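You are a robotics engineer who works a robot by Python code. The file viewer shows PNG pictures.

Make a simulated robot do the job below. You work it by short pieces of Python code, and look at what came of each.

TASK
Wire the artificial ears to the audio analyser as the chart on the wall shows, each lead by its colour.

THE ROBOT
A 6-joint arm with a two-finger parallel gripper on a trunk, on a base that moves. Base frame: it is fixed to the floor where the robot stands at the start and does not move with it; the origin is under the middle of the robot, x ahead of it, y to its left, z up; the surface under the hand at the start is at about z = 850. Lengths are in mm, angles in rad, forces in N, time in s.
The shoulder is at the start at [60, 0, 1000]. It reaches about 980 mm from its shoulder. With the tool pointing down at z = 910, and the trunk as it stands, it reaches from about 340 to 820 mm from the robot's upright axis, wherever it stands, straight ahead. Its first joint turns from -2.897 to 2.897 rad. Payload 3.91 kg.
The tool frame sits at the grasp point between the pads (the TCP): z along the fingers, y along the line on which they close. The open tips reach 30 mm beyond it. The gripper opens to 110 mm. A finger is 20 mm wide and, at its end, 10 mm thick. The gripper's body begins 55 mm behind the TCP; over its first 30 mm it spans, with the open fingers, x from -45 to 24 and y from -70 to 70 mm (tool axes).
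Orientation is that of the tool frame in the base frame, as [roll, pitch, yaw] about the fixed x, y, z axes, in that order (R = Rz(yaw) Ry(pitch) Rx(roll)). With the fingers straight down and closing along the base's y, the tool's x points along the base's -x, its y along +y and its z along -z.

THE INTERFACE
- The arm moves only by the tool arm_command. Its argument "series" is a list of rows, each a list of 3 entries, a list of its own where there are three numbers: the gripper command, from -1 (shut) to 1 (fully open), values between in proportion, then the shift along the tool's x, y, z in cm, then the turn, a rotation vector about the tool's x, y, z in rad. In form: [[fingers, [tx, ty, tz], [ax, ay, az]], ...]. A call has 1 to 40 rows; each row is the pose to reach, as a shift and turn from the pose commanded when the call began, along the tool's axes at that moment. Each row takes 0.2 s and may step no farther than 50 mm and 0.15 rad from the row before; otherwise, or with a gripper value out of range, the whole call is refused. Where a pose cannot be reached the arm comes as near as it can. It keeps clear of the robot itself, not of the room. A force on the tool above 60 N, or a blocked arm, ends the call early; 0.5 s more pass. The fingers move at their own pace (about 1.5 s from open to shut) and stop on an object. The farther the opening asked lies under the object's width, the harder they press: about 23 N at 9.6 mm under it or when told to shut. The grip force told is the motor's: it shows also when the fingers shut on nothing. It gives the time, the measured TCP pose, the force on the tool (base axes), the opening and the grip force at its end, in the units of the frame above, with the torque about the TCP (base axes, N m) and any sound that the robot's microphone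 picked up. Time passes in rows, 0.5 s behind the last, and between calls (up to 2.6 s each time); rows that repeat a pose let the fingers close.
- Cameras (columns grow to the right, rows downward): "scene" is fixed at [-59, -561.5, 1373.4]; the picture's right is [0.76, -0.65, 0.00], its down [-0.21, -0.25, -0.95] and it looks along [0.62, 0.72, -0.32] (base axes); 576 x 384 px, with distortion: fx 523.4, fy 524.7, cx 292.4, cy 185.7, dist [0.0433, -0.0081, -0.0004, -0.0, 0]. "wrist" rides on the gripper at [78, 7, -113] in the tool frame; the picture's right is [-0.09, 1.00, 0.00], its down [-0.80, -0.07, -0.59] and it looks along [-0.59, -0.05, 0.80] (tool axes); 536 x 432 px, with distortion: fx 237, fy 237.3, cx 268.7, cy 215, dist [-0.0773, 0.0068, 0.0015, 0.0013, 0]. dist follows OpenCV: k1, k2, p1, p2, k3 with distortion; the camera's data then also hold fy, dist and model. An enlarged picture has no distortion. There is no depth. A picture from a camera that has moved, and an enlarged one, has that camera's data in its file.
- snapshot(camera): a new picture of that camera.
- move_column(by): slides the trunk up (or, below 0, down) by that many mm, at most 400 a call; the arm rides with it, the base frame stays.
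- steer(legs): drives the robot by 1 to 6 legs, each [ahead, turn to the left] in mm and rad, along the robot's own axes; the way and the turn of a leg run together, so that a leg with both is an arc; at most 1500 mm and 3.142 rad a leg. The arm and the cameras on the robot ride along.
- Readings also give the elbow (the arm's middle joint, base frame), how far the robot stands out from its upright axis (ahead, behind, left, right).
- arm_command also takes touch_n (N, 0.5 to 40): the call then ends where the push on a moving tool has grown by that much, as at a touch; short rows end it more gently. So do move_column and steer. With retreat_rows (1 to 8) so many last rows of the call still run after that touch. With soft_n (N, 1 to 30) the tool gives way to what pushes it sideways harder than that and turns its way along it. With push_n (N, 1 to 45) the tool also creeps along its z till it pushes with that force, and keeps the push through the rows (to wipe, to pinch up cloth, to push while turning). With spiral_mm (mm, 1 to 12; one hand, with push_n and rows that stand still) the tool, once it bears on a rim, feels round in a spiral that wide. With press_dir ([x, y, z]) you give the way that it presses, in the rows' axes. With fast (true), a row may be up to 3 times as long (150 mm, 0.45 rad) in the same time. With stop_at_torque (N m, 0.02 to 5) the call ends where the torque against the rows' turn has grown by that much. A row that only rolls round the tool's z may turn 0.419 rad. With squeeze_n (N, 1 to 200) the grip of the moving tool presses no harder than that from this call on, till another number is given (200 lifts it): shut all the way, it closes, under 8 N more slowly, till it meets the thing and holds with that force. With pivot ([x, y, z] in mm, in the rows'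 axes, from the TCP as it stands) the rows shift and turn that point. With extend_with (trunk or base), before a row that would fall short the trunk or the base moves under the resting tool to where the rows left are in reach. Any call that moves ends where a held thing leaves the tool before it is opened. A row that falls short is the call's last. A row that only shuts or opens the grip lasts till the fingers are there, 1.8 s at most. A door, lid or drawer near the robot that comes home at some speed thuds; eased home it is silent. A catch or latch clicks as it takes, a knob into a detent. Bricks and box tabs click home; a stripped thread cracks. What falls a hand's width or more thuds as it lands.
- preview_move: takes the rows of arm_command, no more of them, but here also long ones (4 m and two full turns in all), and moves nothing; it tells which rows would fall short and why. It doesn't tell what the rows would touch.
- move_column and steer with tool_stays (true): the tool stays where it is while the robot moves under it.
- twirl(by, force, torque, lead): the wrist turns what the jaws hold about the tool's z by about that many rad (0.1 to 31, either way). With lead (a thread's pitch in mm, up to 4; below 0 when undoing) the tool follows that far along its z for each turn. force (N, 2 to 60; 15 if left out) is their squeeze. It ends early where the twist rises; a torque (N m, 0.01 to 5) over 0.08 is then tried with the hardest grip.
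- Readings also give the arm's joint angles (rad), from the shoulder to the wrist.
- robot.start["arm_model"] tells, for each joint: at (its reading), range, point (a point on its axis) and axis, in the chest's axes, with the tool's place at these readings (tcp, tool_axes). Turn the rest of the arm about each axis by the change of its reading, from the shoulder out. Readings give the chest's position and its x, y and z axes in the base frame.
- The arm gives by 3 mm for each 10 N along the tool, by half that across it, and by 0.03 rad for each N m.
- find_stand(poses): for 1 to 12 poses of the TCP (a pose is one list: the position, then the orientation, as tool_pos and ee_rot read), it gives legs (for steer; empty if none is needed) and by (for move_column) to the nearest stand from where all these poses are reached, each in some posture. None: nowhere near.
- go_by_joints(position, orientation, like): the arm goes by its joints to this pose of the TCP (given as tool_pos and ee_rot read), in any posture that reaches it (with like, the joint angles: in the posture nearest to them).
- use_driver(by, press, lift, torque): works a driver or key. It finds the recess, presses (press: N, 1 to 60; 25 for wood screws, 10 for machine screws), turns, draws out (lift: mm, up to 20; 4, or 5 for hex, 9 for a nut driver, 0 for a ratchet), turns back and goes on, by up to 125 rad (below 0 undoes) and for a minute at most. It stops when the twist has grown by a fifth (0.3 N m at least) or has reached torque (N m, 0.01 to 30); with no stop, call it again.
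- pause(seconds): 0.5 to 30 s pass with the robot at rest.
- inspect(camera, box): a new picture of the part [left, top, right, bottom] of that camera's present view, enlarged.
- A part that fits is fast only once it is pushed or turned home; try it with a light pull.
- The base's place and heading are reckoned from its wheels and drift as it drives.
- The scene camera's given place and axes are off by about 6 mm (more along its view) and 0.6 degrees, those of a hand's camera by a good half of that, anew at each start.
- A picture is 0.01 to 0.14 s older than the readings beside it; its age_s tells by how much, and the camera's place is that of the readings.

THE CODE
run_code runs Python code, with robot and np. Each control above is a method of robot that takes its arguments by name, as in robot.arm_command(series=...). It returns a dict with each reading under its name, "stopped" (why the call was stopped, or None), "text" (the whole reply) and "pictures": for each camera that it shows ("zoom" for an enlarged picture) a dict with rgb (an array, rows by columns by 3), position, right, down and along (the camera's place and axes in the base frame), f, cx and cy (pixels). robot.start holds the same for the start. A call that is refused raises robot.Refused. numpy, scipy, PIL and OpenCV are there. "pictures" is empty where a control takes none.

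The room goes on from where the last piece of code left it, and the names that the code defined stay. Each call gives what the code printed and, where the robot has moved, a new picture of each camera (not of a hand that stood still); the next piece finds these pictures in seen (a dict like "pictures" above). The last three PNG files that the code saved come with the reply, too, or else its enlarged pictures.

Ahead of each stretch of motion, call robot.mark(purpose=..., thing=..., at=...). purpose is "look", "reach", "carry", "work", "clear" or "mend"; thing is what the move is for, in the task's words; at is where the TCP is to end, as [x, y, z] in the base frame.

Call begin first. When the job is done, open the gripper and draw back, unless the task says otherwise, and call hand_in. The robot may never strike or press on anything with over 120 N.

Request:
begin()

```text
The code runs in /workdir/runs/start0.
time: 0.0
tool_pos: [368.5, 220.4, 1227.9]
ee_rot: [3.141, -0.001, -3.141]
wrist_force: [0.0, 0.1, 0.4]
wrist_torque: [0.02, 0.01, -0.01]
grip_width: 109.8
finger_force: 0.0
joint angles: [-0.62, -0.073, 0.0, 1.662, 0.0, 1.553, 0.62]
elbow: [67.9, 3.6, 1403.0]
trunk travel left (down, up): [-425.0, 185.0]
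robot x, y, heading: [-1.8, -2.5, -0.002]
stands out: [423.0, 260.0, 290.0, 263.0]
chest position: [0.1, -0.3, 999.2]
chest axes: [[1.0, 0.0, 0.0], [0.0, 1.0, 0.0], [0.0, 0.0, 1.0]]
at 0 s; pictures: scene, wrist
```

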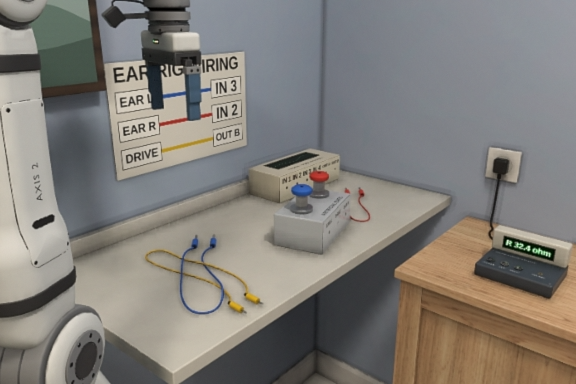

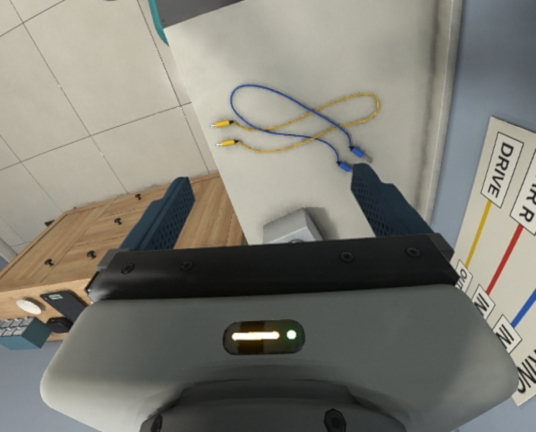

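```python
from PIL import Image
import cv2, json
print({k:(v if k!='pictures' else None) for k,v in robot.start.items()})
def sv(name,rgb): Image.fromarray(np.asarray(rgb).astype(np.uint8)).save(name)
r=robot.inspect(camera="scene",box=[90,40,270,190]); print(r['text']); 
r=robot.inspect(camera="scene",box=[240,140,390,260])
r=robot.inspect(camera="scene",box=[130,215,290,335])
print({k:v for k,v in r['pictures']['zoom'].items() if k!='rgb'}, r['pictures']['zoom']['rgb'].shape)
```

```text
{'stopped': None, 'text': 'time: 0.0\ntool_pos: [368.5, 220.4, 1227.9]\nee_rot: [3.141, -0.001, -3.141]\nwrist_force: [0.0, 0.1, 0.4]\nwrist_torque: [0.02, 0.01, -0.01]\ngrip_width: 109.8\nfinger_force: 0.0\njoint angles: [-0.62, -0.073, 0.0, 1.662, 0.0, 1.553, 0.62]\nelbow: [67.9, 3.6, 1403.0]\ntrunk travel left (down, up): [-425.0, 185.0]\nrobot x, y, heading: [-1.8, -2.5, -0.002]\nstands out: [423.0, 260.0, 290.0, 263.0]\nchest position: [0.1, -0.3, 999.2]\nchest axes: [[1.0, 0.0, 0.0], [0.0, 1.0, 0.0], [0.0, 0.0, 1.0]]', 'time': 0.0, 'tool_pos': [368.5, 220.4, 1227.9], 'ee_rot': [3.141, -0.001, -3.141], 'wrist_force': [0.0, 0.1, 0.4], 'wrist_torque': [0.02, 0.01, -0.01], 'grip_width': 109.8, 'finger_force': 0.0, 'joint angles': [-0.62, -0.073, 0.0, 1.662, 0.0, 1.553, 0.62], 'elbow': [67.9, 3.6, 1403.0], 'trunk travel left (down, up)': [-425.0, 185.0], 'robot x, y, heading': [-1.8, -2.5, -0.002], 'stands out': [423.0, 260.0, 290.0, 263.0], 'chest position': [0.1, -0.3, 999.2], 'chest axes': [[1.0, 0.0, 0.0], [0.0, 1.0, 0.0], [0.0, 0.0, 1.0]], 'pictures': None, 'arm_model': {'at': [-0.61907, -0.07313, 0.0, 1.6612, 0.0, 1.55352, 0.61907], 'range': [[-2.86234, 2.86234], [-1.46608, 2.05949], [0.0, 0.0], [0.03491, 2.56563], [-2.86234, 2.86234], [-2.00713, 2.00713], [-3.00197, 3.00197]],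 'point': [[60.0, 0.0, -159.8], [60.0, 0.0, 0.2], [52.8, -5.1, 119.8], [66.8, 4.9, 401.8], [163.8, 73.9, 437.6], [368.7, 219.9, 433.2], [368.7, 219.9, 363.2]], 'axis': [[0.0, 0.0, -1.0], [-0.5803, 0.8144, 0.0], [0.0, 0.0, 0.0], [-0.5803, 0.8144, 0.0], [0.8143, 0.5802, -0.0173], [-0.5803, 0.8144, 0.0], [0.0, 0.0, -1.0]], 'slides': [False, False, False, False, False, False, False], 'tcp': [368.7, 219.9, 228.2], 'tool_axes': [[-1.0, -0.0001, 0.0], [-0.0001, 1.0, 0.0], [0.0, 0.0, -1.0]]}}
2.58 times; it has an f, cx and cy of its own
{'position': array([ -59. , -561.5, 1373.4]), 'right': array([ 0.7583, -0.6519,  0.    ]), 'down': array([-0.2114, -0.2459, -0.946 ]), 'along': array([ 0.6166,  0.7174, -0.3242]), 'f': 1684.9, 'cx': 552.1, 'cy': -93.9, 'age_s': 0.018} (384, 576, 3)
at 0 s; pictures: 002_zoom.png, 003_zoom.png, 004_zoom.png
```

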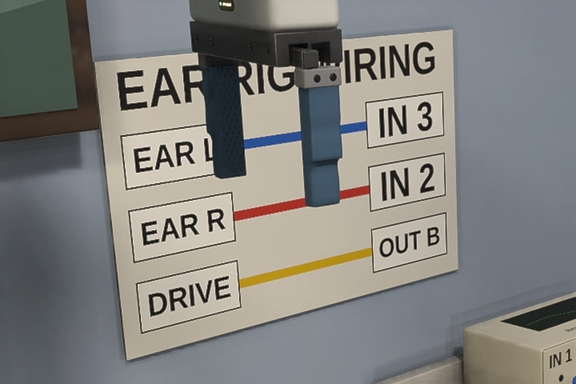

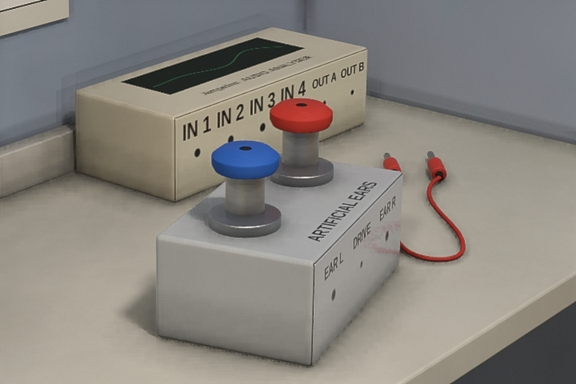

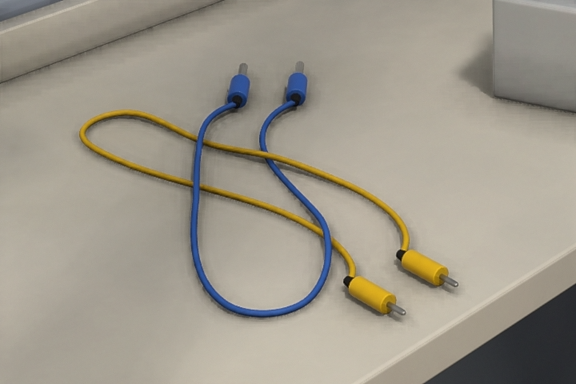

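```python
Z={}
def zoom(cam,box,name=None,scale=1):
    r=robot.inspect(camera=cam,box=box); p=r['pictures']['zoom']
    if name: Z[name]=p
    return p
def ray(p,u,v):
    x=(u-p['cx'])/p['f']; y=(v-p['cy'])/p.get('fy',p['f'])
    if p.get('dist') is not None:
        K=np.array([[p['f'],0,p['cx']],[0,p.get('fy',p['f']),p['cy']],[0,0,1.]])
        x,y=cv2.undistortPoints(np.array([[[u,v]]],float),K,np.array(p['dist'],float))[0,0]
    d=x*np.array(p['right'])+y*np.array(p['down'])+np.array(p['along'])
    return np.array(p['position'],float),d/np.linalg.norm(d)
def onz(p,u,v,z):
    o,d=ray(p,u,v); return o+d*(z-o[2])/d[2]
def proj(p,P):
    P=np.atleast_2d(np.array(P,float))-np.array(p['position'])
    c=np.stack([P@np.array(p['right']),P@np.array(p['down']),P@np.array(p['along'])],1)
    K=np.array([[p['f'],0,p['cx']],[0,p.get('fy',p['f']),p['cy']],[0,0,1.]])
    D=np.array(p['dist'],float) if p.get('dist') is not None else np.zeros(5)
    return cv2.projectPoints(c,np.zeros(3),np.zeros(3),K,D)[0][:,0,:]
np.set_printoptions(precision=3,suppress=True)
for k,p in robot.start['pictures'].items(): print(k,{a:b for a,b in p.items() if a!='rgb'})
zoom('scene',[270,145,366,209],'an')
zoom('scene',[290,185,386,249],'ear')
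zoom('wrist',[200,70,390,190],'w0')
for k in Z: print(k,{a:b for a,b in Z[k].items() if a!='rgb'},Z[k]['rgb'].shape)
```

```text
scene {'position': array([ -59. , -561.5, 1373.4]), 'right': array([ 0.758, -0.652,  0.   ]), 'down': array([-0.211, -0.246, -0.946]), 'along': array([ 0.617,  0.717, -0.324]), 'f': 523.4, 'cx': 292.4, 'cy': 185.7, 'fy': 524.7, 'dist': array([ 0.043, -0.008, -0.   , -0.   ,  0.   ]), 'model': 'radial', 'age_s': 0.018}
wrist {'position': array([ 290.8,  226.5, 1342.2]), 'right': array([0.087, 0.996, 0.001]), 'down': array([ 0.8  , -0.07 ,  0.596]), 'along': array([ 0.594, -0.052, -0.803]), 'f': 237.0, 'cx': 268.7, 'cy': 215.0, 'fy': 237.3, 'dist': array([-0.077,  0.007,  0.002,  0.001,  0.   ]), 'model': 'radial', 'age_s': 0.021}
an {'position': array([ -59. , -561.5, 1373.4]), 'right': array([ 0.758, -0.652,  0.   ]), 'down': array([-0.211, -0.246, -0.946]), 'along': array([ 0.617,  0.717, -0.324]), 'f': 3142.9, 'cx': 134.2, 'cy': 244.0, 'age_s': 0.018} (384, 576, 3)
ear {'position': array([ -59. , -561.5, 1373.4]), 'right': array([ 0.758, -0.652,  0.   ]), 'down': array([-0.211, -0.246, -0.946]), 'along': array([ 0.617,  0.717, -0.324]), 'f': 3145.6, 'cx': 14.3, 'cy': 4.4, 'age_s': 0.018} (384, 576, 3)
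w0 {'position': array([ 290.8,  226.5, 1342.2]), 'right': array([0.087, 0.996, 0.001]), 'down': array([ 0.8  , -0.07 ,  0.596]), 'along': array([ 0.594, -0.052, -0.803]), 'f': 637.1, 'cx': 192.6, 'cy': 456.1, 'age_s': 0.021} (434, 536, 3)
at 0 s; pictures: 005_zoom.png, 006_zoom.png, 007_zoom.png
```

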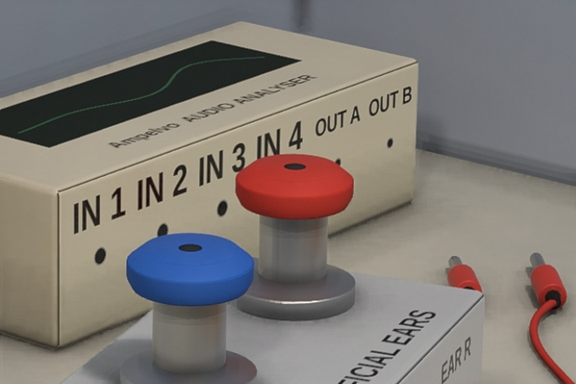

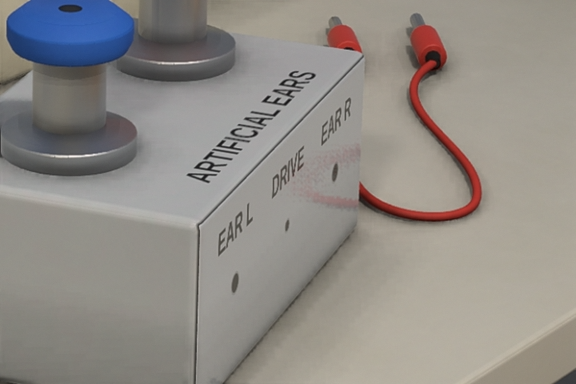

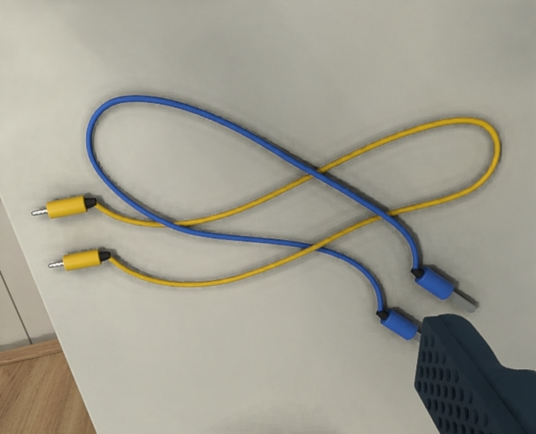

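```python
def tri(*obs):
    A=np.zeros((3,3));b=np.zeros(3);rs=[]
    for p,u,v in obs:
        o,d=ray(p,u,v);M=np.eye(3)-np.outer(d,d);A+=M;b+=M@o;rs.append((o,M))
    P=np.linalg.solve(A,b)
    return P,[round(float(np.linalg.norm(M@(P-o))),1) for o,M in rs]
zoom('scene',[130,215,290,335],'leads')
L=Z['leads'];W=Z['w0']
for n,a,b in [('B1',(239,88),(435,283)),('B2',(297,85),(400,324)),('Y1',(371,294),(67,207)),('Y2',(424,268),(81,260)),('Y1tip',(405,314),(32,213)),('Y2tip',(458,285),(49,266)),('B1tip',(244,65),(477,306))]:
    print(n,tri((L,*a),(W,*b)),onz(L,*a,857),onz(W,*b,857))
zoom('scene',[165,235,235,300],'cross')
zoom('wrist',[270,95,365,171],'wcross')
zoom('scene',[320,170,392,230],'red')
```

```text
B1 (array([484.145, 398.17 , 869.92 ]), [7.2, 7.2]) [489.542 422.044 857.   ] [496.823 400.794 857.   ]
B2 (array([515.993, 374.268, 871.229]), [6.6, 6.6]) [523.919 399.188 857.   ] [529.798 376.969 857.   ]
Y1 (array([406.674, 127.263, 862.837]), [6.5, 6.5]) [404.46  134.851 857.   ] [414.359 123.259 857.   ]
Y2 (array([445.633, 130.076, 863.356]), [6.6, 6.6]) [443.838 137.762 857.   ] [454.24  125.955 857.   ]
Y1tip (array([409.7  , 100.356, 861.394]), [5.7, 5.7]) [406.994 105.712 857.   ] [416.32  96.62 857.  ]
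Y2tip (array([449.331, 104.232, 862.307]), [5.7, 5.7]) [447.565 110.294 857.   ] [456.731 100.305 857.   ]
B1tip (array([508.174, 434.1  , 867.815]), [6.0, 6.0]) [513.092 454.543 857.   ] [519.343 437.252 857.   ]
at 0 s; pictures: 009_zoom.png, 010_zoom.png, 011_zoom.png
```

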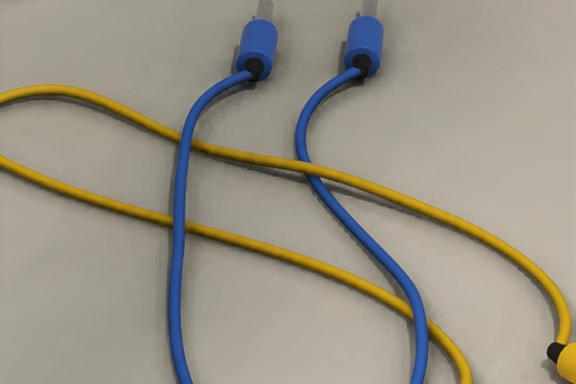

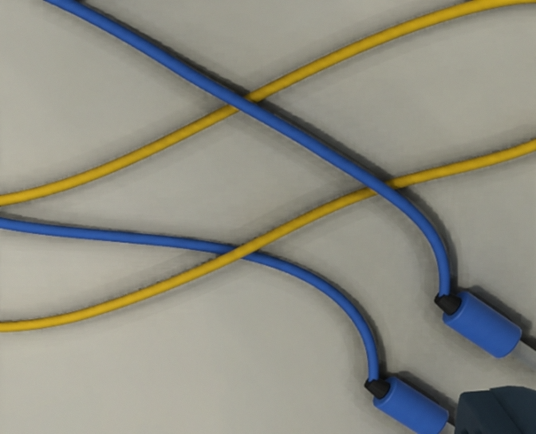

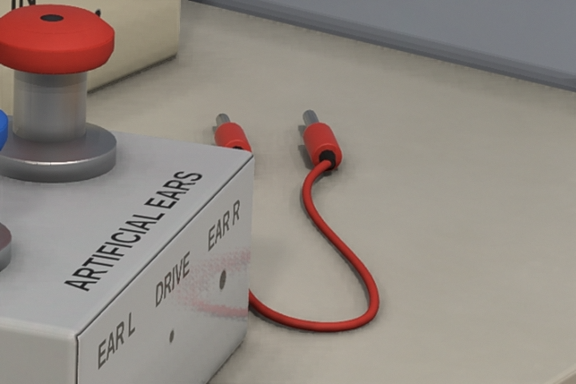

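```python
S0=robot.start['pictures']['scene']; W0=robot.start['pictures']['wrist']
zoom('scene',[240,140,390,260],'boxes')
B=Z['boxes']
for n,uv in [('an front-left bottom',(176,200)),('an back-left bottom',(76,171)),('an front-right bottom',(364,121)),('ear front-left bottom',(312,365)),('ear back-left bottom',(158,334)),('ear front-right bottom',(399,258))]:
    print(n,onz(B,*uv,850))
for n,uv in [('table near corner',(170,375)),('table far corner',(452,197)),('table left',(76,300)),('backsplash',(76,258)),('backsplash',(248,196)),('corner',(322,165))]:
    print(n,onz(S0,*uv,850))
R_=zoom('scene',[320,170,392,230],'red')
print('R1',onz(R_,232,135,857),onz(R_,222,117,857),'R2',onz(R_,321,142,857),onz(R_,309,113,857))
for uv in [(306,195),(345,250),(377,300),(330,326),(252,298)]: print(onz(R_,*uv,852))
zoom('scene',[130,40,220,130],'grip')
zoom('wrist',[240,190,340,260],'wear')
zoom('wrist',[100,150,460,270],'wf')
```

```text
an front-left bottom [815.018 508.789 850.   ]
an back-left bottom [793.012 627.088 850.   ]
an front-right bottom [1100.449  558.72   850.   ]
ear front-left bottom [681.05  196.564 850.   ]
ear back-left bottom [631.23  305.601 850.   ]
ear front-right bottom [867.493 290.063 850.   ]
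table near corner [228.978  54.707 850.   ]
table far corner [1220.726  219.525  850.   ]
table left [198.586 360.859 850.   ]
backsplash [260.094 536.037 850.   ]
backsplash [778.007 611.005 850.   ]
corner [1159.351  697.769  850.   ]
R1 [1014.019  438.459  857.   ] [1028.798  458.995  857.   ] R2 [1037.939  405.239  857.   ] [1063.89   436.354  857.   ]
[991.433 371.619 852.   ]
[954.611 315.644 852.   ]
[922.67  269.633 852.   ]
[887.653 263.642 852.   ]
[885.554 304.376 852.   ]
at 0 s; pictures: 014_zoom.png, 015_zoom.png, 016_zoom.png
```

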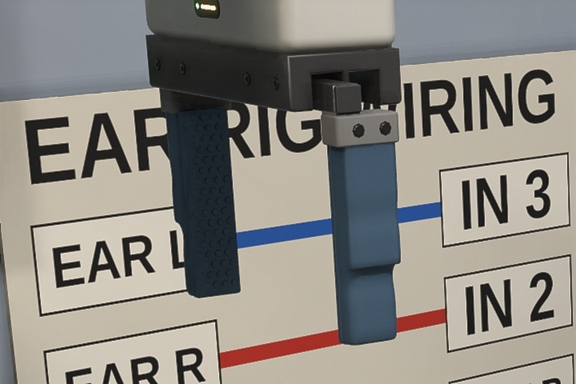

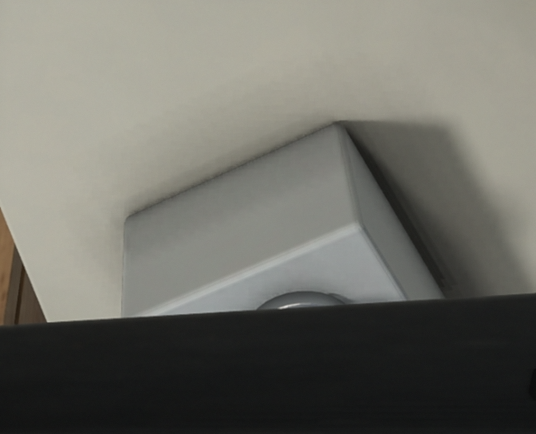

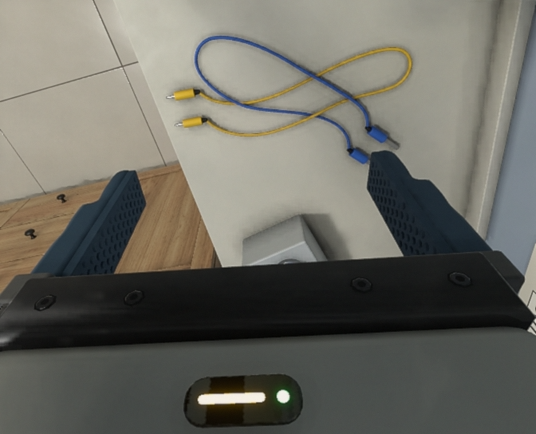

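```python
def onplane(p,u,v,P0,n):
    o,d=ray(p,u,v); n=np.array(n,float); return o+d*((np.array(P0)-o)@n)/(d@n)
a=np.radians(9.5); ex=np.array([np.cos(a),np.sin(a),0]); ey=np.array([-np.sin(a),np.cos(a),0])
c=onplane(S0,467,218,[1215,220,850],ex); print('cab back',c, 'front',onz(S0,395,270,c[2]),onz(S0,576,338,c[2]))
print('cab floor line', onz(W0,218,170,0), onz(W0,190,178,0), onz(W0,60,213,0), onz(W0,0,272,c[2]))
print('bench edge wrist',onz(W0,165,28,850),onz(W0,245,243,850),onz(W0,240,0,850))
print('base', onz(W0,149,0,250),onz(W0,165,44,250))
blue=[(418,272),(416,250),(405,228),(390,214),(355,193),(318,172),(270,144),(220,119),(170,103),(130,99),(103,107),(90,130),(91,160),(108,187),(140,208),(178,225),(220,235),(270,240),(315,247),(350,260),(372,280),(381,305),(382,314)]
yel=[(95,204),(110,215),(135,222),(178,224),(220,214),(270,195),(318,172),(370,148),(420,129),(465,120),(490,127),(498,150),(492,175),(470,192),(430,204),(390,214),(350,228),(315,246),(270,266),(220,281),(175,285),(140,277),(108,257)]
for n,c_ in (('blue',blue),('yel',yel)):
    P=np.array([onz(W,u,v,853) for u,v in c_]); print(n,np.linalg.norm(np.diff(P,axis=0),axis=1).sum()); Z['P'+n]=P; print(P[:,:2].round(0).tolist())
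A=Z['an'];E=Z['ear']
aFL=onz(A,59,347,850); aFR=onz(A,412,203,850); print(aFL,aFR,np.degrees(np.arctan2(*(aFR-aFL)[1::-1])))
t=(aFR-aFL)/np.linalg.norm(aFR-aFL); nA=np.array([-t[1],t[0],0])
for n,uv in [('IN1',(100,256)),('IN2',(163,231)),('IN3',(222,208)),('OUTA',(338,163)),('OUTB',(390,143)),('topL',(58,190)),('topR',(417,62))]: print(n,onplane(A,*uv,aFL,nA))
eFL=onz(B,312,365,850); eFR=onz(E,357,229,850); t=(eFR-eFL)/np.linalg.norm(eFR-eFL); nE=np.array([-t[1],t[0],0]); print(eFL,eFR,np.degrees(np.arctan2(t[1],t[0])))
for n,uv in [('EARL',(235,283)),('DRIVE',(287,225)),('EARR',(335,172)),('topL',(198,223)),('topR',(365,53))]: print(n,onplane(E,*uv,eFL,nE))
zoom('wrist',[0,0,300,300]); zoom('scene',[0,200,276,384]); zoom('scene',[276,184,576,384])
```

```text
cab back [1223.837  167.193  800.213] front [821.565 101.692 800.213] [ 866.865 -273.583  800.213]
cab floor line [ 908.523 -143.747    0.   ] [ 946.076 -335.07     0.   ] [ 1124.789 -1416.746     0.   ] [ 877.545 -910.312  800.213]
bench edge wrist [243.098  52.791 850.   ] [747.366 119.178 850.   ] [219.771 185.973 850.   ]
base [  90.298 -193.38   250.   ] [ 236.862 -174.387  250.   ]
blue 589.8451144463188
[[488.0, 388.0], [470.0, 384.0], [453.0, 374.0], [441.0, 361.0], [424.0, 334.0], [407.0, 307.0], [386.0, 273.0], [367.0, 239.0], [354.0, 206.0], [350.0, 179.0], [353.0, 160.0], [366.0, 149.0], [385.0, 146.0], [404.0, 155.0], [421.0, 176.0], [436.0, 203.0], [446.0, 234.0], [453.0, 272.0], [461.0, 306.0], [474.0, 334.0], [492.0, 352.0], [514.0, 361.0], [522.0, 363.0]]
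yel 633.0679263621828
[[415.0, 143.0], [424.0, 153.0], [431.0, 171.0], [435.0, 203.0], [430.0, 235.0], [420.0, 272.0], [407.0, 307.0], [394.0, 343.0], [385.0, 377.0], [382.0, 407.0], [388.0, 425.0], [404.0, 433.0], [420.0, 432.0], [431.0, 418.0], [437.0, 390.0], [441.0, 361.0], [449.0, 332.0], [461.0, 306.0], [473.0, 272.0], [482.0, 232.0], [482.0, 196.0], [473.0, 169.0], [455.0, 146.0]]
[812.632 506.716 850.   ] [1092.973  551.205  850.   ] 9.017289950582722
IN1 [841.831 511.35  887.337]
IN2 [887.68  518.626 887.817]
IN3 [932.53  525.743 888.071]
OUTA [1026.602  540.672  888.485]
OUTB [1071.536  547.803  888.587]
topL [812.842 506.75  927.306]
topR [1093.651  551.312  927.901]
[681.05  196.564 850.   ] [855.032 278.649 850.   ] 25.25795747614865
EARL [717.86  213.931 886.597]
DRIVE [771.38  239.182 887.569]
EARR [825.017 264.488 888.294]
topL [680.39  196.253 927.219]
topR [856.628 279.402 928.866]
at 0 s; pictures: 017_zoom.png, 018_zoom.png, 019_zoom.png
```

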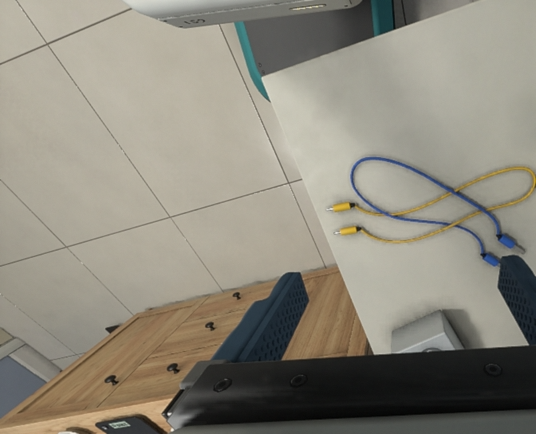

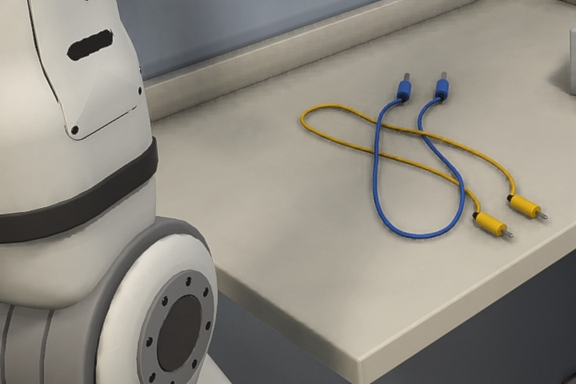

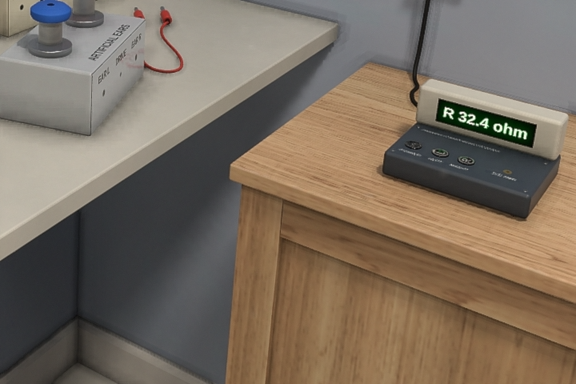

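```python
from scipy.spatial.transform import Rotation as Rot, Slerp
from scipy.interpolate import PchipInterpolator, CubicSpline
def Rh(psi,roll=0,lean=0):
    p=np.radians(psi); R=np.array([[-np.cos(p),-np.sin(p),0],[-np.sin(p),np.cos(p),0],[0,0,-1.]])
    return R@Rot.from_euler('x',roll,degrees=True).as_matrix()@Rot.from_euler('y',lean,degrees=True).as_matrix()
def rpy(R): return Rot.from_matrix(R).as_euler('xyz').tolist()
def Rof(r): return Rot.from_euler('xyz',r['ee_rot']).as_matrix()
def hd(R): return np.degrees(np.arctan2(-R[1,0],-R[0,0]))
def dirv(psi): return np.array([np.cos(np.radians(psi)),np.sin(np.radians(psi)),0])
last=robot.start
def gcmd(w): return float(np.clip(w/55.-1,-1,1))
def pose(P,R): return [list(map(float,P)),rpy(R)]
ps={'EARL':pose([724,200,910],Rh(115)),'DRIVE':pose([778,225,910],Rh(115)),'EARR':pose([831,250,910],Rh(115)),'IN2':pose([890,503,910],Rh(99)),'IN3':pose([935,510,910],Rh(99)),'OUTB':pose([1074,533,910],Rh(99)),'R2':pose([1038,405,879],Rh(52)),'R1':pose([1014,438,879],Rh(52)),'Y1':pose([414,123,879],Rh(-84)),'Y2':pose([454,126,879],Rh(-84))}
for keys in (['EARL'],list(ps)[1:],['DRIVE','EARR','IN2','IN3','R1','R2','Y1','Y2'],['OUTB']):
    try:
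        r=robot.find_stand(poses=[ps[k] for k in keys]); print(keys,r['text'])
    except Exception as e: print('err',e)
zoom('wrist',[328,133,388,181],'wb')
zoom('wrist',[205,110,260,155],'wy')
zoom('scene',[180,226,228,258],'sb')
```

```text
err a pose must be a list of 6 entries
err a pose must be a list of 6 entries
err a pose must be a list of 6 entries
err a pose must be a list of 6 entries
at 0 s; pictures: 020_zoom.png, 021_zoom.png, 022_zoom.png
```

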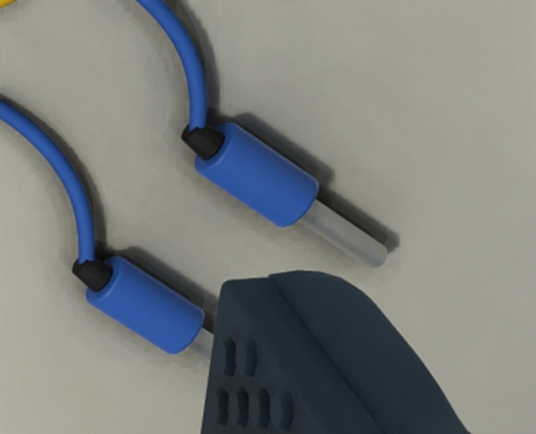

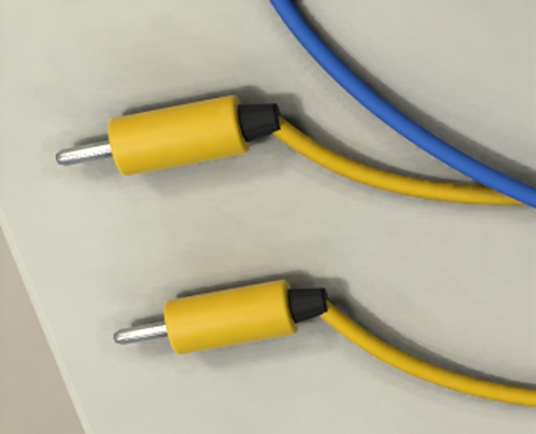

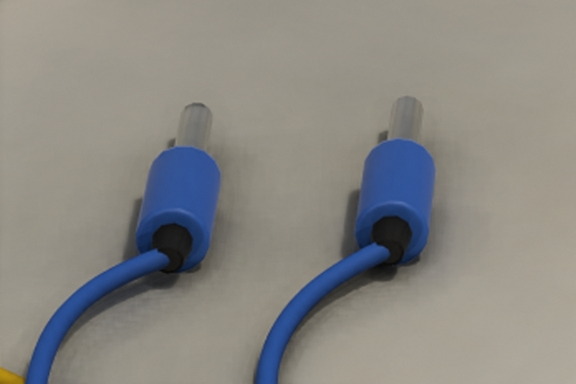

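```python
def pose(P,R): return list(map(float,P))+rpy(R)
ps={k:v[0]+v[1] for k,v in ps.items()}
for keys in (['EARL'],list(ps)[1:],['DRIVE','EARR','IN2','IN3','R1','R2','Y1','Y2'],['OUTB']):
    try:
        r=robot.find_stand(poses=[ps[k] for k in keys]); print(keys,r['text'])
    except Exception as e: print('err',e)
wb=Z['wb'];wy=Z['wy']
for n,p,pts in [('B1',wb,[(188,132),(213,146),(298,202),(385,258)]),('Y1',wy,[(279,117),(242,125),(113,148),(56,158)]),('Y2',wy,[(327,301),(291,307),(169,328),(114,338)])]:
    P=np.array([onz(p,*uv,857) for uv in pts]); d=P[-1]-P[0]; print(n,P[:,:2].tolist(),np.linalg.norm(P-P[0],axis=1),np.degrees(np.arctan2(d[1],d[0])))
print('dia', np.linalg.norm(onz(wy,170,108,857)-onz(wy,180,165,857)), np.linalg.norm(onz(wb,275,150,857)-onz(wb,240,200,857)))
zoom('wrist',[150,160,240,232],'fL'); zoom('wrist',[330,145,420,217],'fR'); zoom('scene',[135,70,225,130],'sf')
```

```text
['EARL'] legs: [[150.0, 0.0]]
by: -100.0
['DRIVE', 'EARR', 'IN2', 'IN3', 'OUTB', 'R2', 'R1', 'Y1', 'Y2'] legs: None
by: None
['DRIVE', 'EARR', 'IN2', 'IN3', 'R1', 'R2', 'Y1', 'Y2'] legs: [[525.0, 0.0], [0.0, 1.571]]
by: -200.0
['OUTB'] legs: None
by: None
B1 [[484.44681115658085, 381.8656122709392], [488.58790655853613, 388.45500456875914], [505.18130399832967, 411.617326962447], [522.4059078200786, 436.10931982660185]] [ 0.     7.783 36.264 66.206] 55.01613202679248
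Y1 [[412.4517585392363, 145.40589198126483], [413.3863303334979, 137.22094629414028], [415.6694519949309, 108.64095463843942], [416.6535396476846, 95.91008524041865]] [ 0.     8.238 36.905 49.674] -85.14770013718747
Y2 [[452.621422613156, 149.11841777386678], [453.2618111745511, 140.82844777909307], [455.59897600212787, 112.4983920265257], [456.7828361674066, 99.5913963668353]] [ 0.     8.315 36.741 49.702] -85.197112759021
dia 11.846566952528443 14.204700841161676
at 0 s; pictures: scene, wrist, 027_zoom.png, 028_zoom.png, 029_zoom.png
```

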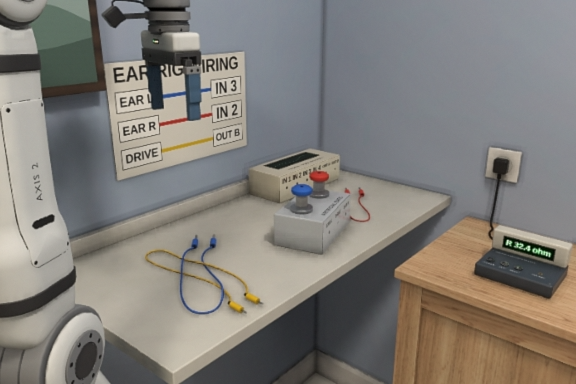

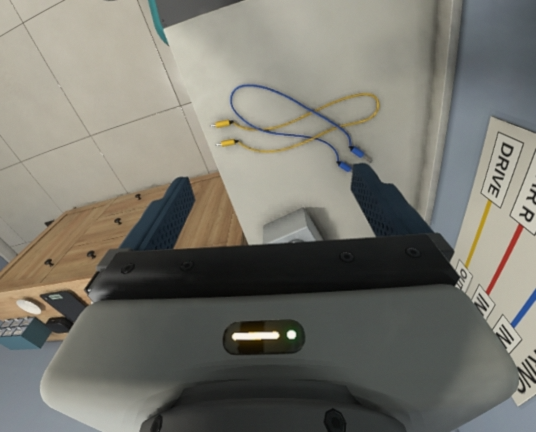

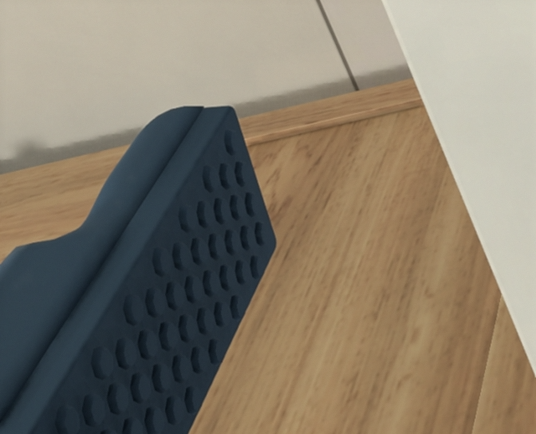

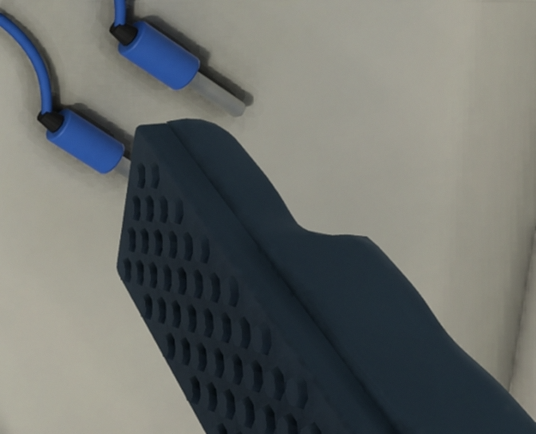

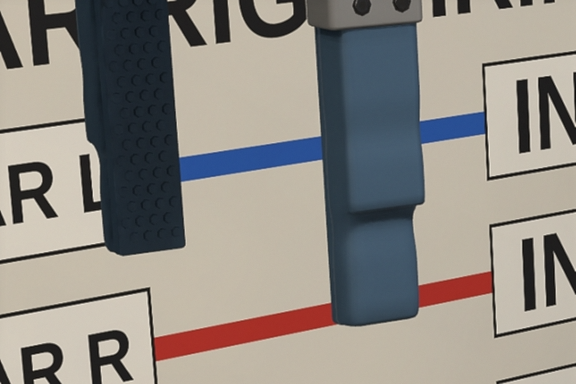

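```python
r0=robot.start; P0=np.array(r0['tool_pos']); R0=Rof(r0)
def T(r,p): return np.array(r['tool_pos'])+np.atleast_2d(p)@Rof(r).T
print('L',proj(Z['fL'],T(r0,[[10,-54.9,30],[-10,-54.9,30]])),'obs (233,107),(276,244)')
print('R',proj(Z['fR'],T(r0,[[10,54.9,30],[-10,54.9,30]])),'obs (136,126),(117,268)')
print('S',proj(Z['sf'],T(r0,[[10,54.9,30],[-10,54.9,30],[10,-54.9,30],[10,-64.9,30],[-10,-64.9,30]])),'obs (122,255),(186,248),(333,322),(347,327),(419,318)')
def rel(Pc,Rc,P,R):
    return [(Rc.T@(np.array(P)-Pc)/10).tolist(),Rot.from_matrix(Rc.T@R).as_rotvec().tolist()]
for P,R in [([724,200,910],Rh(115)),([745,160,910],Rh(115)),([400,230,1550],Rh(55)),([400,230,1440],Rh(55))]:
    print(P,robot.preview_move(series=[[1]+rel(P0,R0,P,R)])['text'])
```

```text
L [[231.316  93.96 ]
 [277.944 237.599]] obs (233,107),(276,244)
R [[126.095 110.239]
 [106.326 260.495]] obs (136,126),(117,268)
S [[165.21  268.541]
 [231.415 259.531]
 [374.094 333.026]
 [395.09  339.508]
 [464.68  328.536]] obs (122,255),(186,248),(333,322),(347,327),(419,318)
[724, 200, 910] every row is in reach
[745, 160, 910] every row is in reach
[400, 230, 1550] would fall short: row 1 (row 1: joint 5 at its end (1 is at the shoulder); short by 169.0 mm and 0.506 rad; no clear posture reaches the last pose from here; with extend_with the robot looks for a place from which the rows are in reach)
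[400, 230, 1440] would fall short: row 1 (row 1: joint 5 at its end (1 is at the shoulder); short by 59.0 mm and 0.262 rad; the last pose is in reach with the trunk moved by 100.0 mm; with extend_with the robot looks for a place from which the rows are in reach)
at 0 s; pictures: scene, wrist
```

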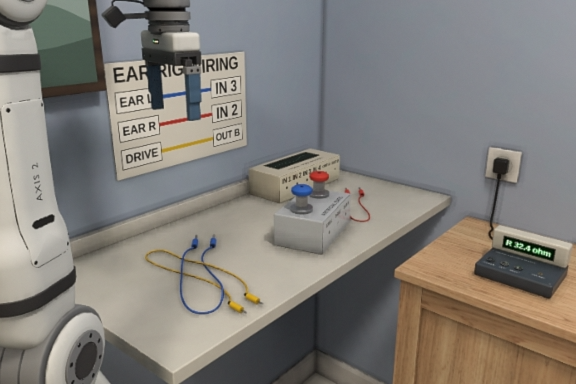

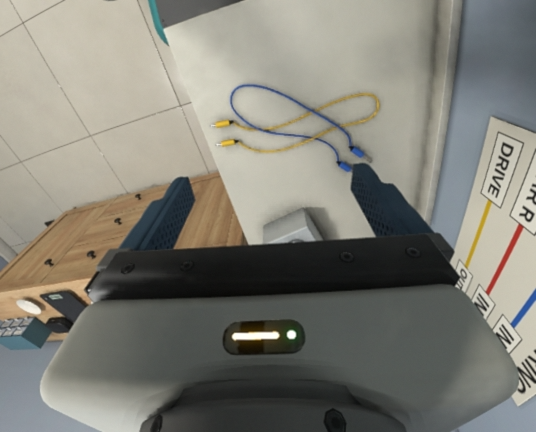

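```python
last=robot.start; GW=110.
def cur(): return np.array(last['tool_pos'],float),Rof(last)
def plan(wps,w=None,v=40.,a=0.12,start=None,wspan=(0,1),ramp=3,hold=0):
    Pc,Rc=start or cur()
    Ps=[Pc]+[np.array(p,float) for p,R in wps]; Rs=[Rc]
    for p,R in wps: Rs.append(Rs[-1] if R is None else R)
    rot=Rot.from_matrix(np.array(Rs))
    d=[max(np.linalg.norm(Ps[i+1]-Ps[i])/v,(rot[i].inv()*rot[i+1]).magnitude()/a,1e-3) for i in range(len(Ps)-1)]
    s=np.r_[0,np.cumsum(d)]
    f=PchipInterpolator(s,np.array(Ps)); sl=Slerp(s,rot)
    ss=np.linspace(0,s[-1],2000); PP=f(ss); RR=sl(ss)
    c=np.maximum(np.linalg.norm(np.diff(PP,axis=0),axis=1)/v,(RR[:-1].inv()*RR[1:]).magnitude()/a); c=np.r_[0,np.cumsum(c+1e-9)]
    n=max(1,int(np.ceil(c[-1])))
    while True:
        k=np.arange(n); prof=np.minimum(1,np.minimum(k+1,n-k)/(ramp+1.))
        if prof.sum()>=c[-1]: break
        n+=1
    cc=np.cumsum(prof)/prof.sum()*c[-1]; si=np.clip(np.interp(cc,c,ss),0,s[-1])
    out=[]
    w1=GW if w is None else w
    for i,x in enumerate(si):
        t=np.clip(((i+1)/n-wspan[0])/max(wspan[1]-wspan[0],1e-6),0,1)
        out.append((f(x),sl(x).as_matrix(),GW+(w1-GW)*t))
    out+= [out[-1]]*hold
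    return out
def rows_of(pl,start=None):
    Pc,Rc=start or cur()
    return [[gcmd(w)]+rel(Pc,Rc,P,R) for P,R,w in pl]
def show(r):
    print('t',r['time'],'pos',r['tool_pos'],'hd %.2f'%hd(Rof(r)),'z',Rof(r)[:,2],'F',r['wrist_force'],'Tq',r['wrist_torque'],'w',r['grip_width'],r['finger_force'],'stopped',r['stopped'],'q',r['joint angles'])
    known=('time','tool_pos','ee_rot','wrist_force','wrist_torque','grip_width','finger_force','joint angles','elbow','trunk travel','robot x','stands out','chest')
    for l in r['text'].split('\n'):
        if not l.startswith(known): print('   >',l)
def cmd(rows,**kw):
    global last,GW
    r=robot.arm_command(series=rows,**kw); last=r; GW=(rows[-1][0]+1)*55; show(r); return r
def go(wps,w=None,v=40.,a=0.12,wspan=(0,1),ramp=3,hold=0,check=True,dry=False,**kw):
    pl=plan(wps,w,v,a,wspan=wspan,ramp=ramp,hold=hold); rows=rows_of(pl)
    assert len(rows)<=40,len(rows)
    if check or dry:
        t=robot.preview_move(series=rows)['text']
        if dry or 'every row is in reach' not in t:
            print('PREVIEW',len(rows),t); return None
    return cmd(rows,**kw)
def wz(box,name):
    p=zoom('wrist',box,name); p['tool']=cur(); p['cam']='wrist'; return p
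def sz(box,name):
    p=zoom('scene',box,name); p['cam']='scene'; return p
for k,p in Z.items():
    if isinstance(p,dict):
        if np.linalg.norm(np.array(p['position'])-S0['position'])<1: p['cam']='scene'
        else: p['cam']='wrist'; p['tool']=(P0,R0)
robot.mark(purpose="reach",thing="blue lead's plug",at=[497,400,880])
r=go([([497,400,1000],Rh(55))],w=36)
print(r['pictures'].keys())
```

```text
t 2.8 pos [497.9, 400.3, 998.8] hd 54.87 z [ 0.001 -0.003 -1.   ] F [0.6, -0.8, 1.3] Tq [0.0, -0.02, 0.02] w 35.5 0.0 stopped None q [-0.74, 0.546, 0.0, 1.445, -0.002, 1.15, -0.218]
   > joints allow a turn about the tool's z of: [3.142, -2.793]
dict_keys([])
at 3 s; pictures: scene, wrist
```

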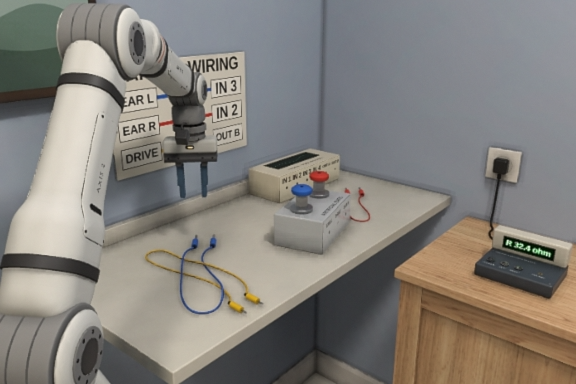

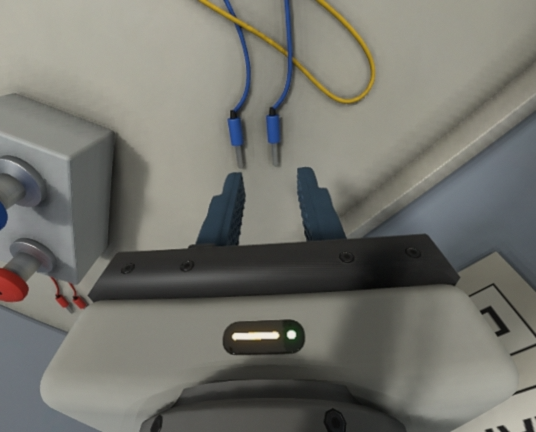

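```python
r1=last
wz([210,95,300,172],'w1b'); wz([0,85,150,205],'w1e'); sz([165,165,225,205],'s1f')
for k in ('w1b','w1e','s1f'): print(k,Z[k]['rgb'].shape,Z[k]['f'],Z[k]['position'])
print(seen['wrist']['position'])
```

```text
w1b (434, 536, 3) 1281.5 [ 447.9  339.3 1114.3]
w1e (434, 536, 3) 661.6 [ 447.9  339.3 1114.3]
s1f (384, 576, 3) 5040.8 [ -59.  -561.5 1373.4]
[ 447.9  339.3 1114.3]
at 3 s; pictures: 039_zoom.png, 040_zoom.png, 041_zoom.png
```

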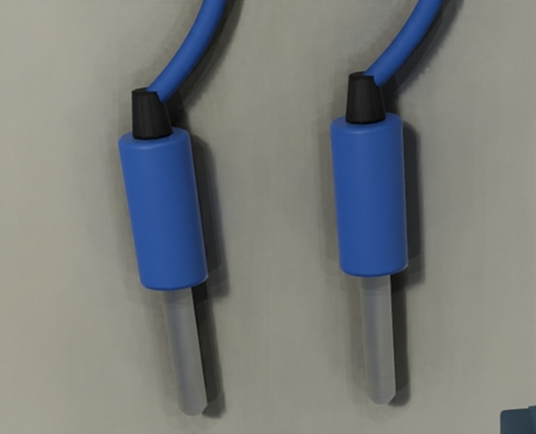

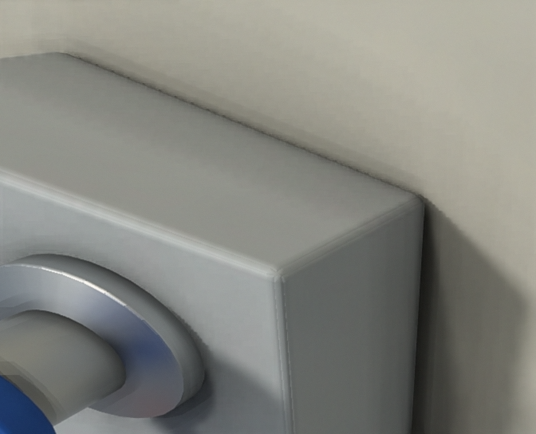

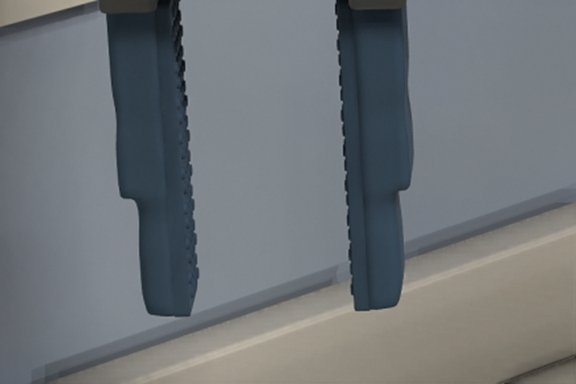

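```python
wz([225,155,315,227],'w1f'); wz([20,250,110,322],'w1r'); sz([262,178,358,256],'s1e')
```

```text
at 3 s; pictures: 042_zoom.png, 043_zoom.png, 044_zoom.png
```

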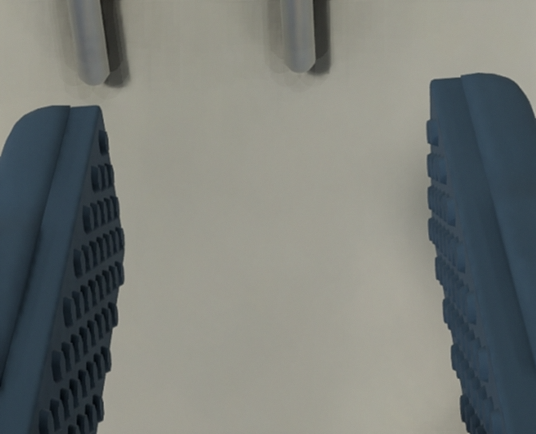

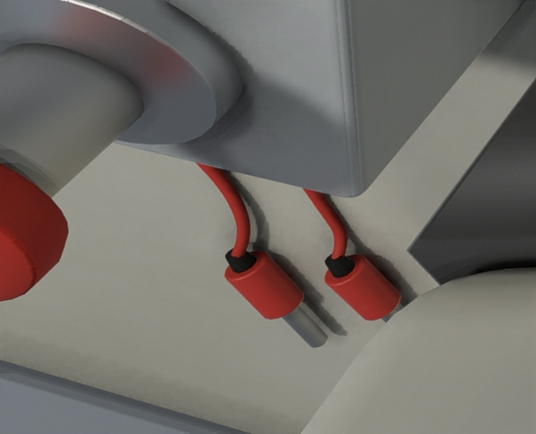

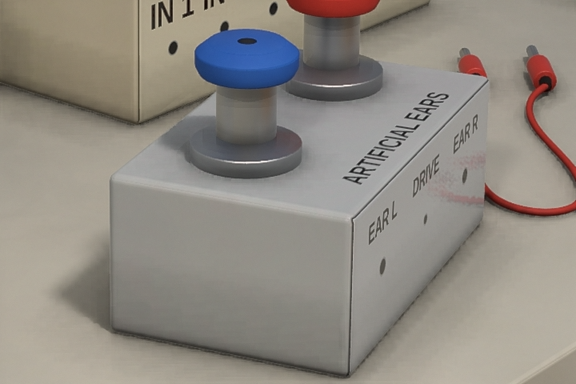

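```python
import glob,os
im=Image.open(glob.glob('**/015_zoom.png',recursive=True)[0] if glob.glob('**/015_zoom.png',recursive=True) else '015_zoom.png'); print(im.info)
from scipy.optimize import least_squares
# nominal hand-eye
Rc0=np.array([W0['right'],W0['down'],W0['along']]).T
print(R0.T@(W0['position']-P0), R0.T@Rc0)
p=Z['w1b'];Pt,Rt=p['tool']; print(Rt.T@(p['position']-Pt), Rt.T@np.array([p['right'],p['down'],p['along']]).T)
```

```text
{}
[  77.811    6.214 -114.219] [[-0.088 -0.799 -0.595]
 [ 0.996 -0.071 -0.052]
 [ 0.    -0.597  0.802]]
[  78.892    5.486 -115.357] [[-0.087 -0.801 -0.592]
 [ 0.996 -0.071 -0.051]
 [-0.001 -0.594  0.804]]
at 3 s; pictures: none, as the robot has not moved
```

```python
print(os.getcwd(), sorted(os.listdir('.'))[:12])
RC=np.array([[-0.0875,-0.800,-0.5935],[0.996,-0.071,-0.0515],[0,-0.5955,0.803]]); u_,_,vt=np.linalg.svd(RC); RC=u_@vt
CC=np.array([78.1,6.6,-113.6])
VIEW={}
def addview(name,r,p,epoch=0):
    Rr=Rof(r); Pr=np.array(r['tool_pos']); Rcam=np.array([p['right'],p['down'],p['along']]).T
    u_,_,vt=np.linalg.svd(Rr+Rcam@RC.T); R=u_@vt
    P=(Pr+np.array(p['position'])-R@CC)/2
    VIEW[name]=dict(P=P,R=R,epoch=epoch,w=r['grip_width'])
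addview('v0',r0,W0); addview('v1',r1,Z['w1b'])
for k in ('w0','wb','wy','fL','fR'): Z[k]['view']='v0'
for k in ('w1b','w1e','w1f','w1r'): Z[k]['view']='v1'
OBS=[]  # (point, picture, u, v, sigma_px)
def ob(pt,*l):
    for x in l: OBS.append((pt,x[0],x[1],x[2],x[3] if len(x)>3 else 2.5))
ob('B1tail',('w1b',361,77),('wb',188,133),('sb',171,259))
ob('B2tail',('w1b',145,94),('wb',79,268),('sb',391,250))
ob('B1tip',('w1b',382,401),('wb',381,259),('sb',197,108))
ob('B2tip',('w1b',194,412),('sb',407,101))
ob('Y1tip',('wy',56,158),('leads',405,314,1.5)); ob('Y2tip',('wy',114,338),('leads',458,285,1.5))
ob('eBLt',('w1e',278,272,3),('s1e',112,178,3)); ob('eFLb',('w1e',65,53,4),('s1e',349,375,3)); ob('eBLb',('w1e',424,198,4),('s1e',113,331,3))
ob('R2tail',('w1r',233,257,3),('red',329,160,3)); ob('R2tip',('w1r',320,340,3),('red',309,113,3))
FOB=[] # (view, sx, sy, picture,u,v)
FOB+=[('v0',1,-1,'fL',233,106),('v0',-1,-1,'fL',276,244),('v0',1,1,'fR',136,125),('v0',-1,1,'fR',117,268),('v1',1,-1,'w1f',101,106),('v1',1,1,'w1f',430,80),
      ('v0',1,1,'sf',122,255),('v0',-1,1,'sf',186,248),('v0',1,-1,'sf',333,322),('v1',1,1,'s1f',190,316),('v1',1,-1,'s1f',354,310)]
CAL={}
def camof(p,cal):
    if p['cam']=='scene':
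        Rm=np.array([p['right'],p['down'],p['along']]).T
        return np.array(p['position'])+cal['s'][:3], Rm@Rot.from_rotvec(cal['s'][3:]).as_matrix()
    P,R=toolof(p['view'],cal)
    return P+R@(CC+cal['w'][:3]), R@RC@Rot.from_rotvec(cal['w'][3:]).as_matrix()
def toolof(v,cal):
    V=VIEW[v]; d=cal.get(v,np.zeros(6)); P=V['P']+d[:3]; R=Rot.from_rotvec(d[3:]).as_matrix()@V['R']
    if V['epoch']:
        e=cal.get('e%d'%V['epoch'],np.zeros(4)); Q=Rot.from_euler('z',e[3]).as_matrix(); c=np.array([850,300,850.])
        P=Q@(P-c)+c+e[:3]; R=Q@R
    return P,R
def pj(p,X,cal):
    o,Rm=camof(p,cal); c=(np.atleast_2d(X)-o)@Rm
    return np.stack([p['f']*c[:,0]/c[:,2]+p['cx'],p['f']*c[:,1]/c[:,2]+p['cy']],1)
def cp(name):
    p=dict(Z[name]); o,Rm=camof(p,CAL); p.update(position=o,right=Rm[:,0],down=Rm[:,1],along=Rm[:,2]); return p
PT={}; EXTRA=[]
def BA(verbose=True):
    global CAL
    pts=sorted({o[0] for o in OBS}); views=sorted({Z[o[1]]['view'] for o in OBS if Z[o[1]]['cam']=='wrist'}|{f[0] for f in FOB})
    eps=sorted({'e%d'%VIEW[v]['epoch'] for v in views if VIEW[v]['epoch']})
    blocks=[('s',[5]*3+[0.01]*3),('w',[3]*3+[0.006]*3),('fing',[1,0.7,0.3])]+[(v,[0.5]*3+[0.0015]*3) for v in views]+[(e,[20,20,1,0.03]) for e in eps]
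    for k,s in blocks: CAL.setdefault(k,np.zeros(len(s)))
    for q in pts:
        if q not in PT:
            l=[(cp(o[1]),o[2],o[3]) for o in OBS if o[0]==q]
            PT[q]=tri(*l)[0] if len(l)>1 else onz(*l[0],870)
    x0=np.concatenate([CAL[k] for k,s in blocks]+[PT[q] for q in pts]); sg=np.concatenate([s for k,s in blocks]); nb=len(sg)
    def un(x):
        cal={};i=0
        for k,s in blocks: cal[k]=x[i:i+len(s)]; i+=len(s)
        return cal,{q:x[nb+3*j:nb+3*j+3] for j,q in enumerate(pts)}
    def res(x,det=False):
        cal,X=un(x); out=[]
        for q,n,u,v,s in OBS:
            e=pj(Z[n],X[q],cal)[0]-[u,v]; out.append(e/s)
            if det and np.linalg.norm(e/s)>det: print('  ',q,n,e)
        for v_,sx,sy,n,u,v in FOB:
            P,R=toolof(v_,cal); g=cal['fing']
            e=pj(Z[n],P+R@[sx*(9.5+g[0]),sy*(VIEW[v_]['w']/2+0.5+g[1]),30+g[2]],cal)[0]-[u,v]; out.append(e/2.5)
            if det and np.linalg.norm(e/2.5)>det: print('  fing',v_,sx,sy,n,e)
        for fn in EXTRA: out.append(np.atleast_1d(fn(X,cal)))
        return np.concatenate(out+[x[:nb]/sg])
    s=least_squares(res,x0,x_scale=np.r_[sg,np.ones(len(x0)-nb)],loss='soft_l1',f_scale=2)
    cal,X=un(s.x); CAL.update(cal); PT.update(X)
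    C=np.linalg.pinv(s.jac.T@s.jac); sd=np.sqrt(np.diag(C)); sc,SX=un(sd)
    res(s.x,1.5); print('cost',s.cost,len(s.fun)-len(s.x))
    for k in ['s','w','fing']+eps: print(k,cal[k][:3],np.degrees(cal[k][3:]),'+-',sc[k][:3],np.degrees(sc[k][3:]))
    if verbose:
        for q in pts:
            if verbose is True or q in verbose: print(q,X[q],SX[q])
EXTRA.append(lambda X,c:[(X['B1tail'][2]-X['B2tail'][2])/0.3,(X['B1tip'][2]-X['B2tip'][2])/0.3,(X['B1tip'][2]-X['B1tail'][2])/0.7,(X['R2tail'][2]-X['B1tail'][2])/0.3,(X['R2tip'][2]-X['B1tip'][2])/0.3,(X['Y1tip'][2]-X['B1tip'][2]+1)/0.5,(X['Y2tip'][2]-X['B1tip'][2]+1)/0.5])
BA()
```

```text
/workdir/runs/start0 ['.link', '.mark', '.new', '.shown', 'now.json', 'pics', 'printed.txt']
cost 5.373405727413769 46
s [ 1.319 -0.68   3.949] [-0.402  0.65  -0.114] +- [2.689 3.087 2.03 ] [0.101 0.126 0.122]
w [ 0.109 -0.732 -0.958] [ 0.286 -0.083 -0.215] +- [0.494 0.422 0.731] [0.145 0.135 0.115]
fing [0.089 0.305 0.023] [] +- [0.144 0.197 0.299] []
B1tail [480.449 380.195 856.882] [0.708 0.738 1.04 ]
B1tip [518.262 433.107 857.312] [0.793 0.892 1.058]
B2tail [513.589 356.482 856.858] [0.762 0.74  1.046]
B2tip [551.356 408.965 857.392] [0.89  0.912 1.076]
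R2tail [1024.323  361.669  856.914] [3.379 2.012 1.079]
R2tip [1062.346  409.418  857.267] [3.758 2.272 1.097]
Y1tip [413.758  94.071 856.247] [1.027 0.971 1.133]
Y2tip [453.904  97.925 856.287] [1.072 0.982 1.135]
eBLb [632.756 282.638 850.078] [1.86  1.418 1.883]
eBLt [632.46  282.223 927.271] [1.585 1.024 1.497]
eFLb [682.61  177.344 850.588] [1.874 1.448 1.646]
at 3 s; pictures: none, as the robot has not moved
```

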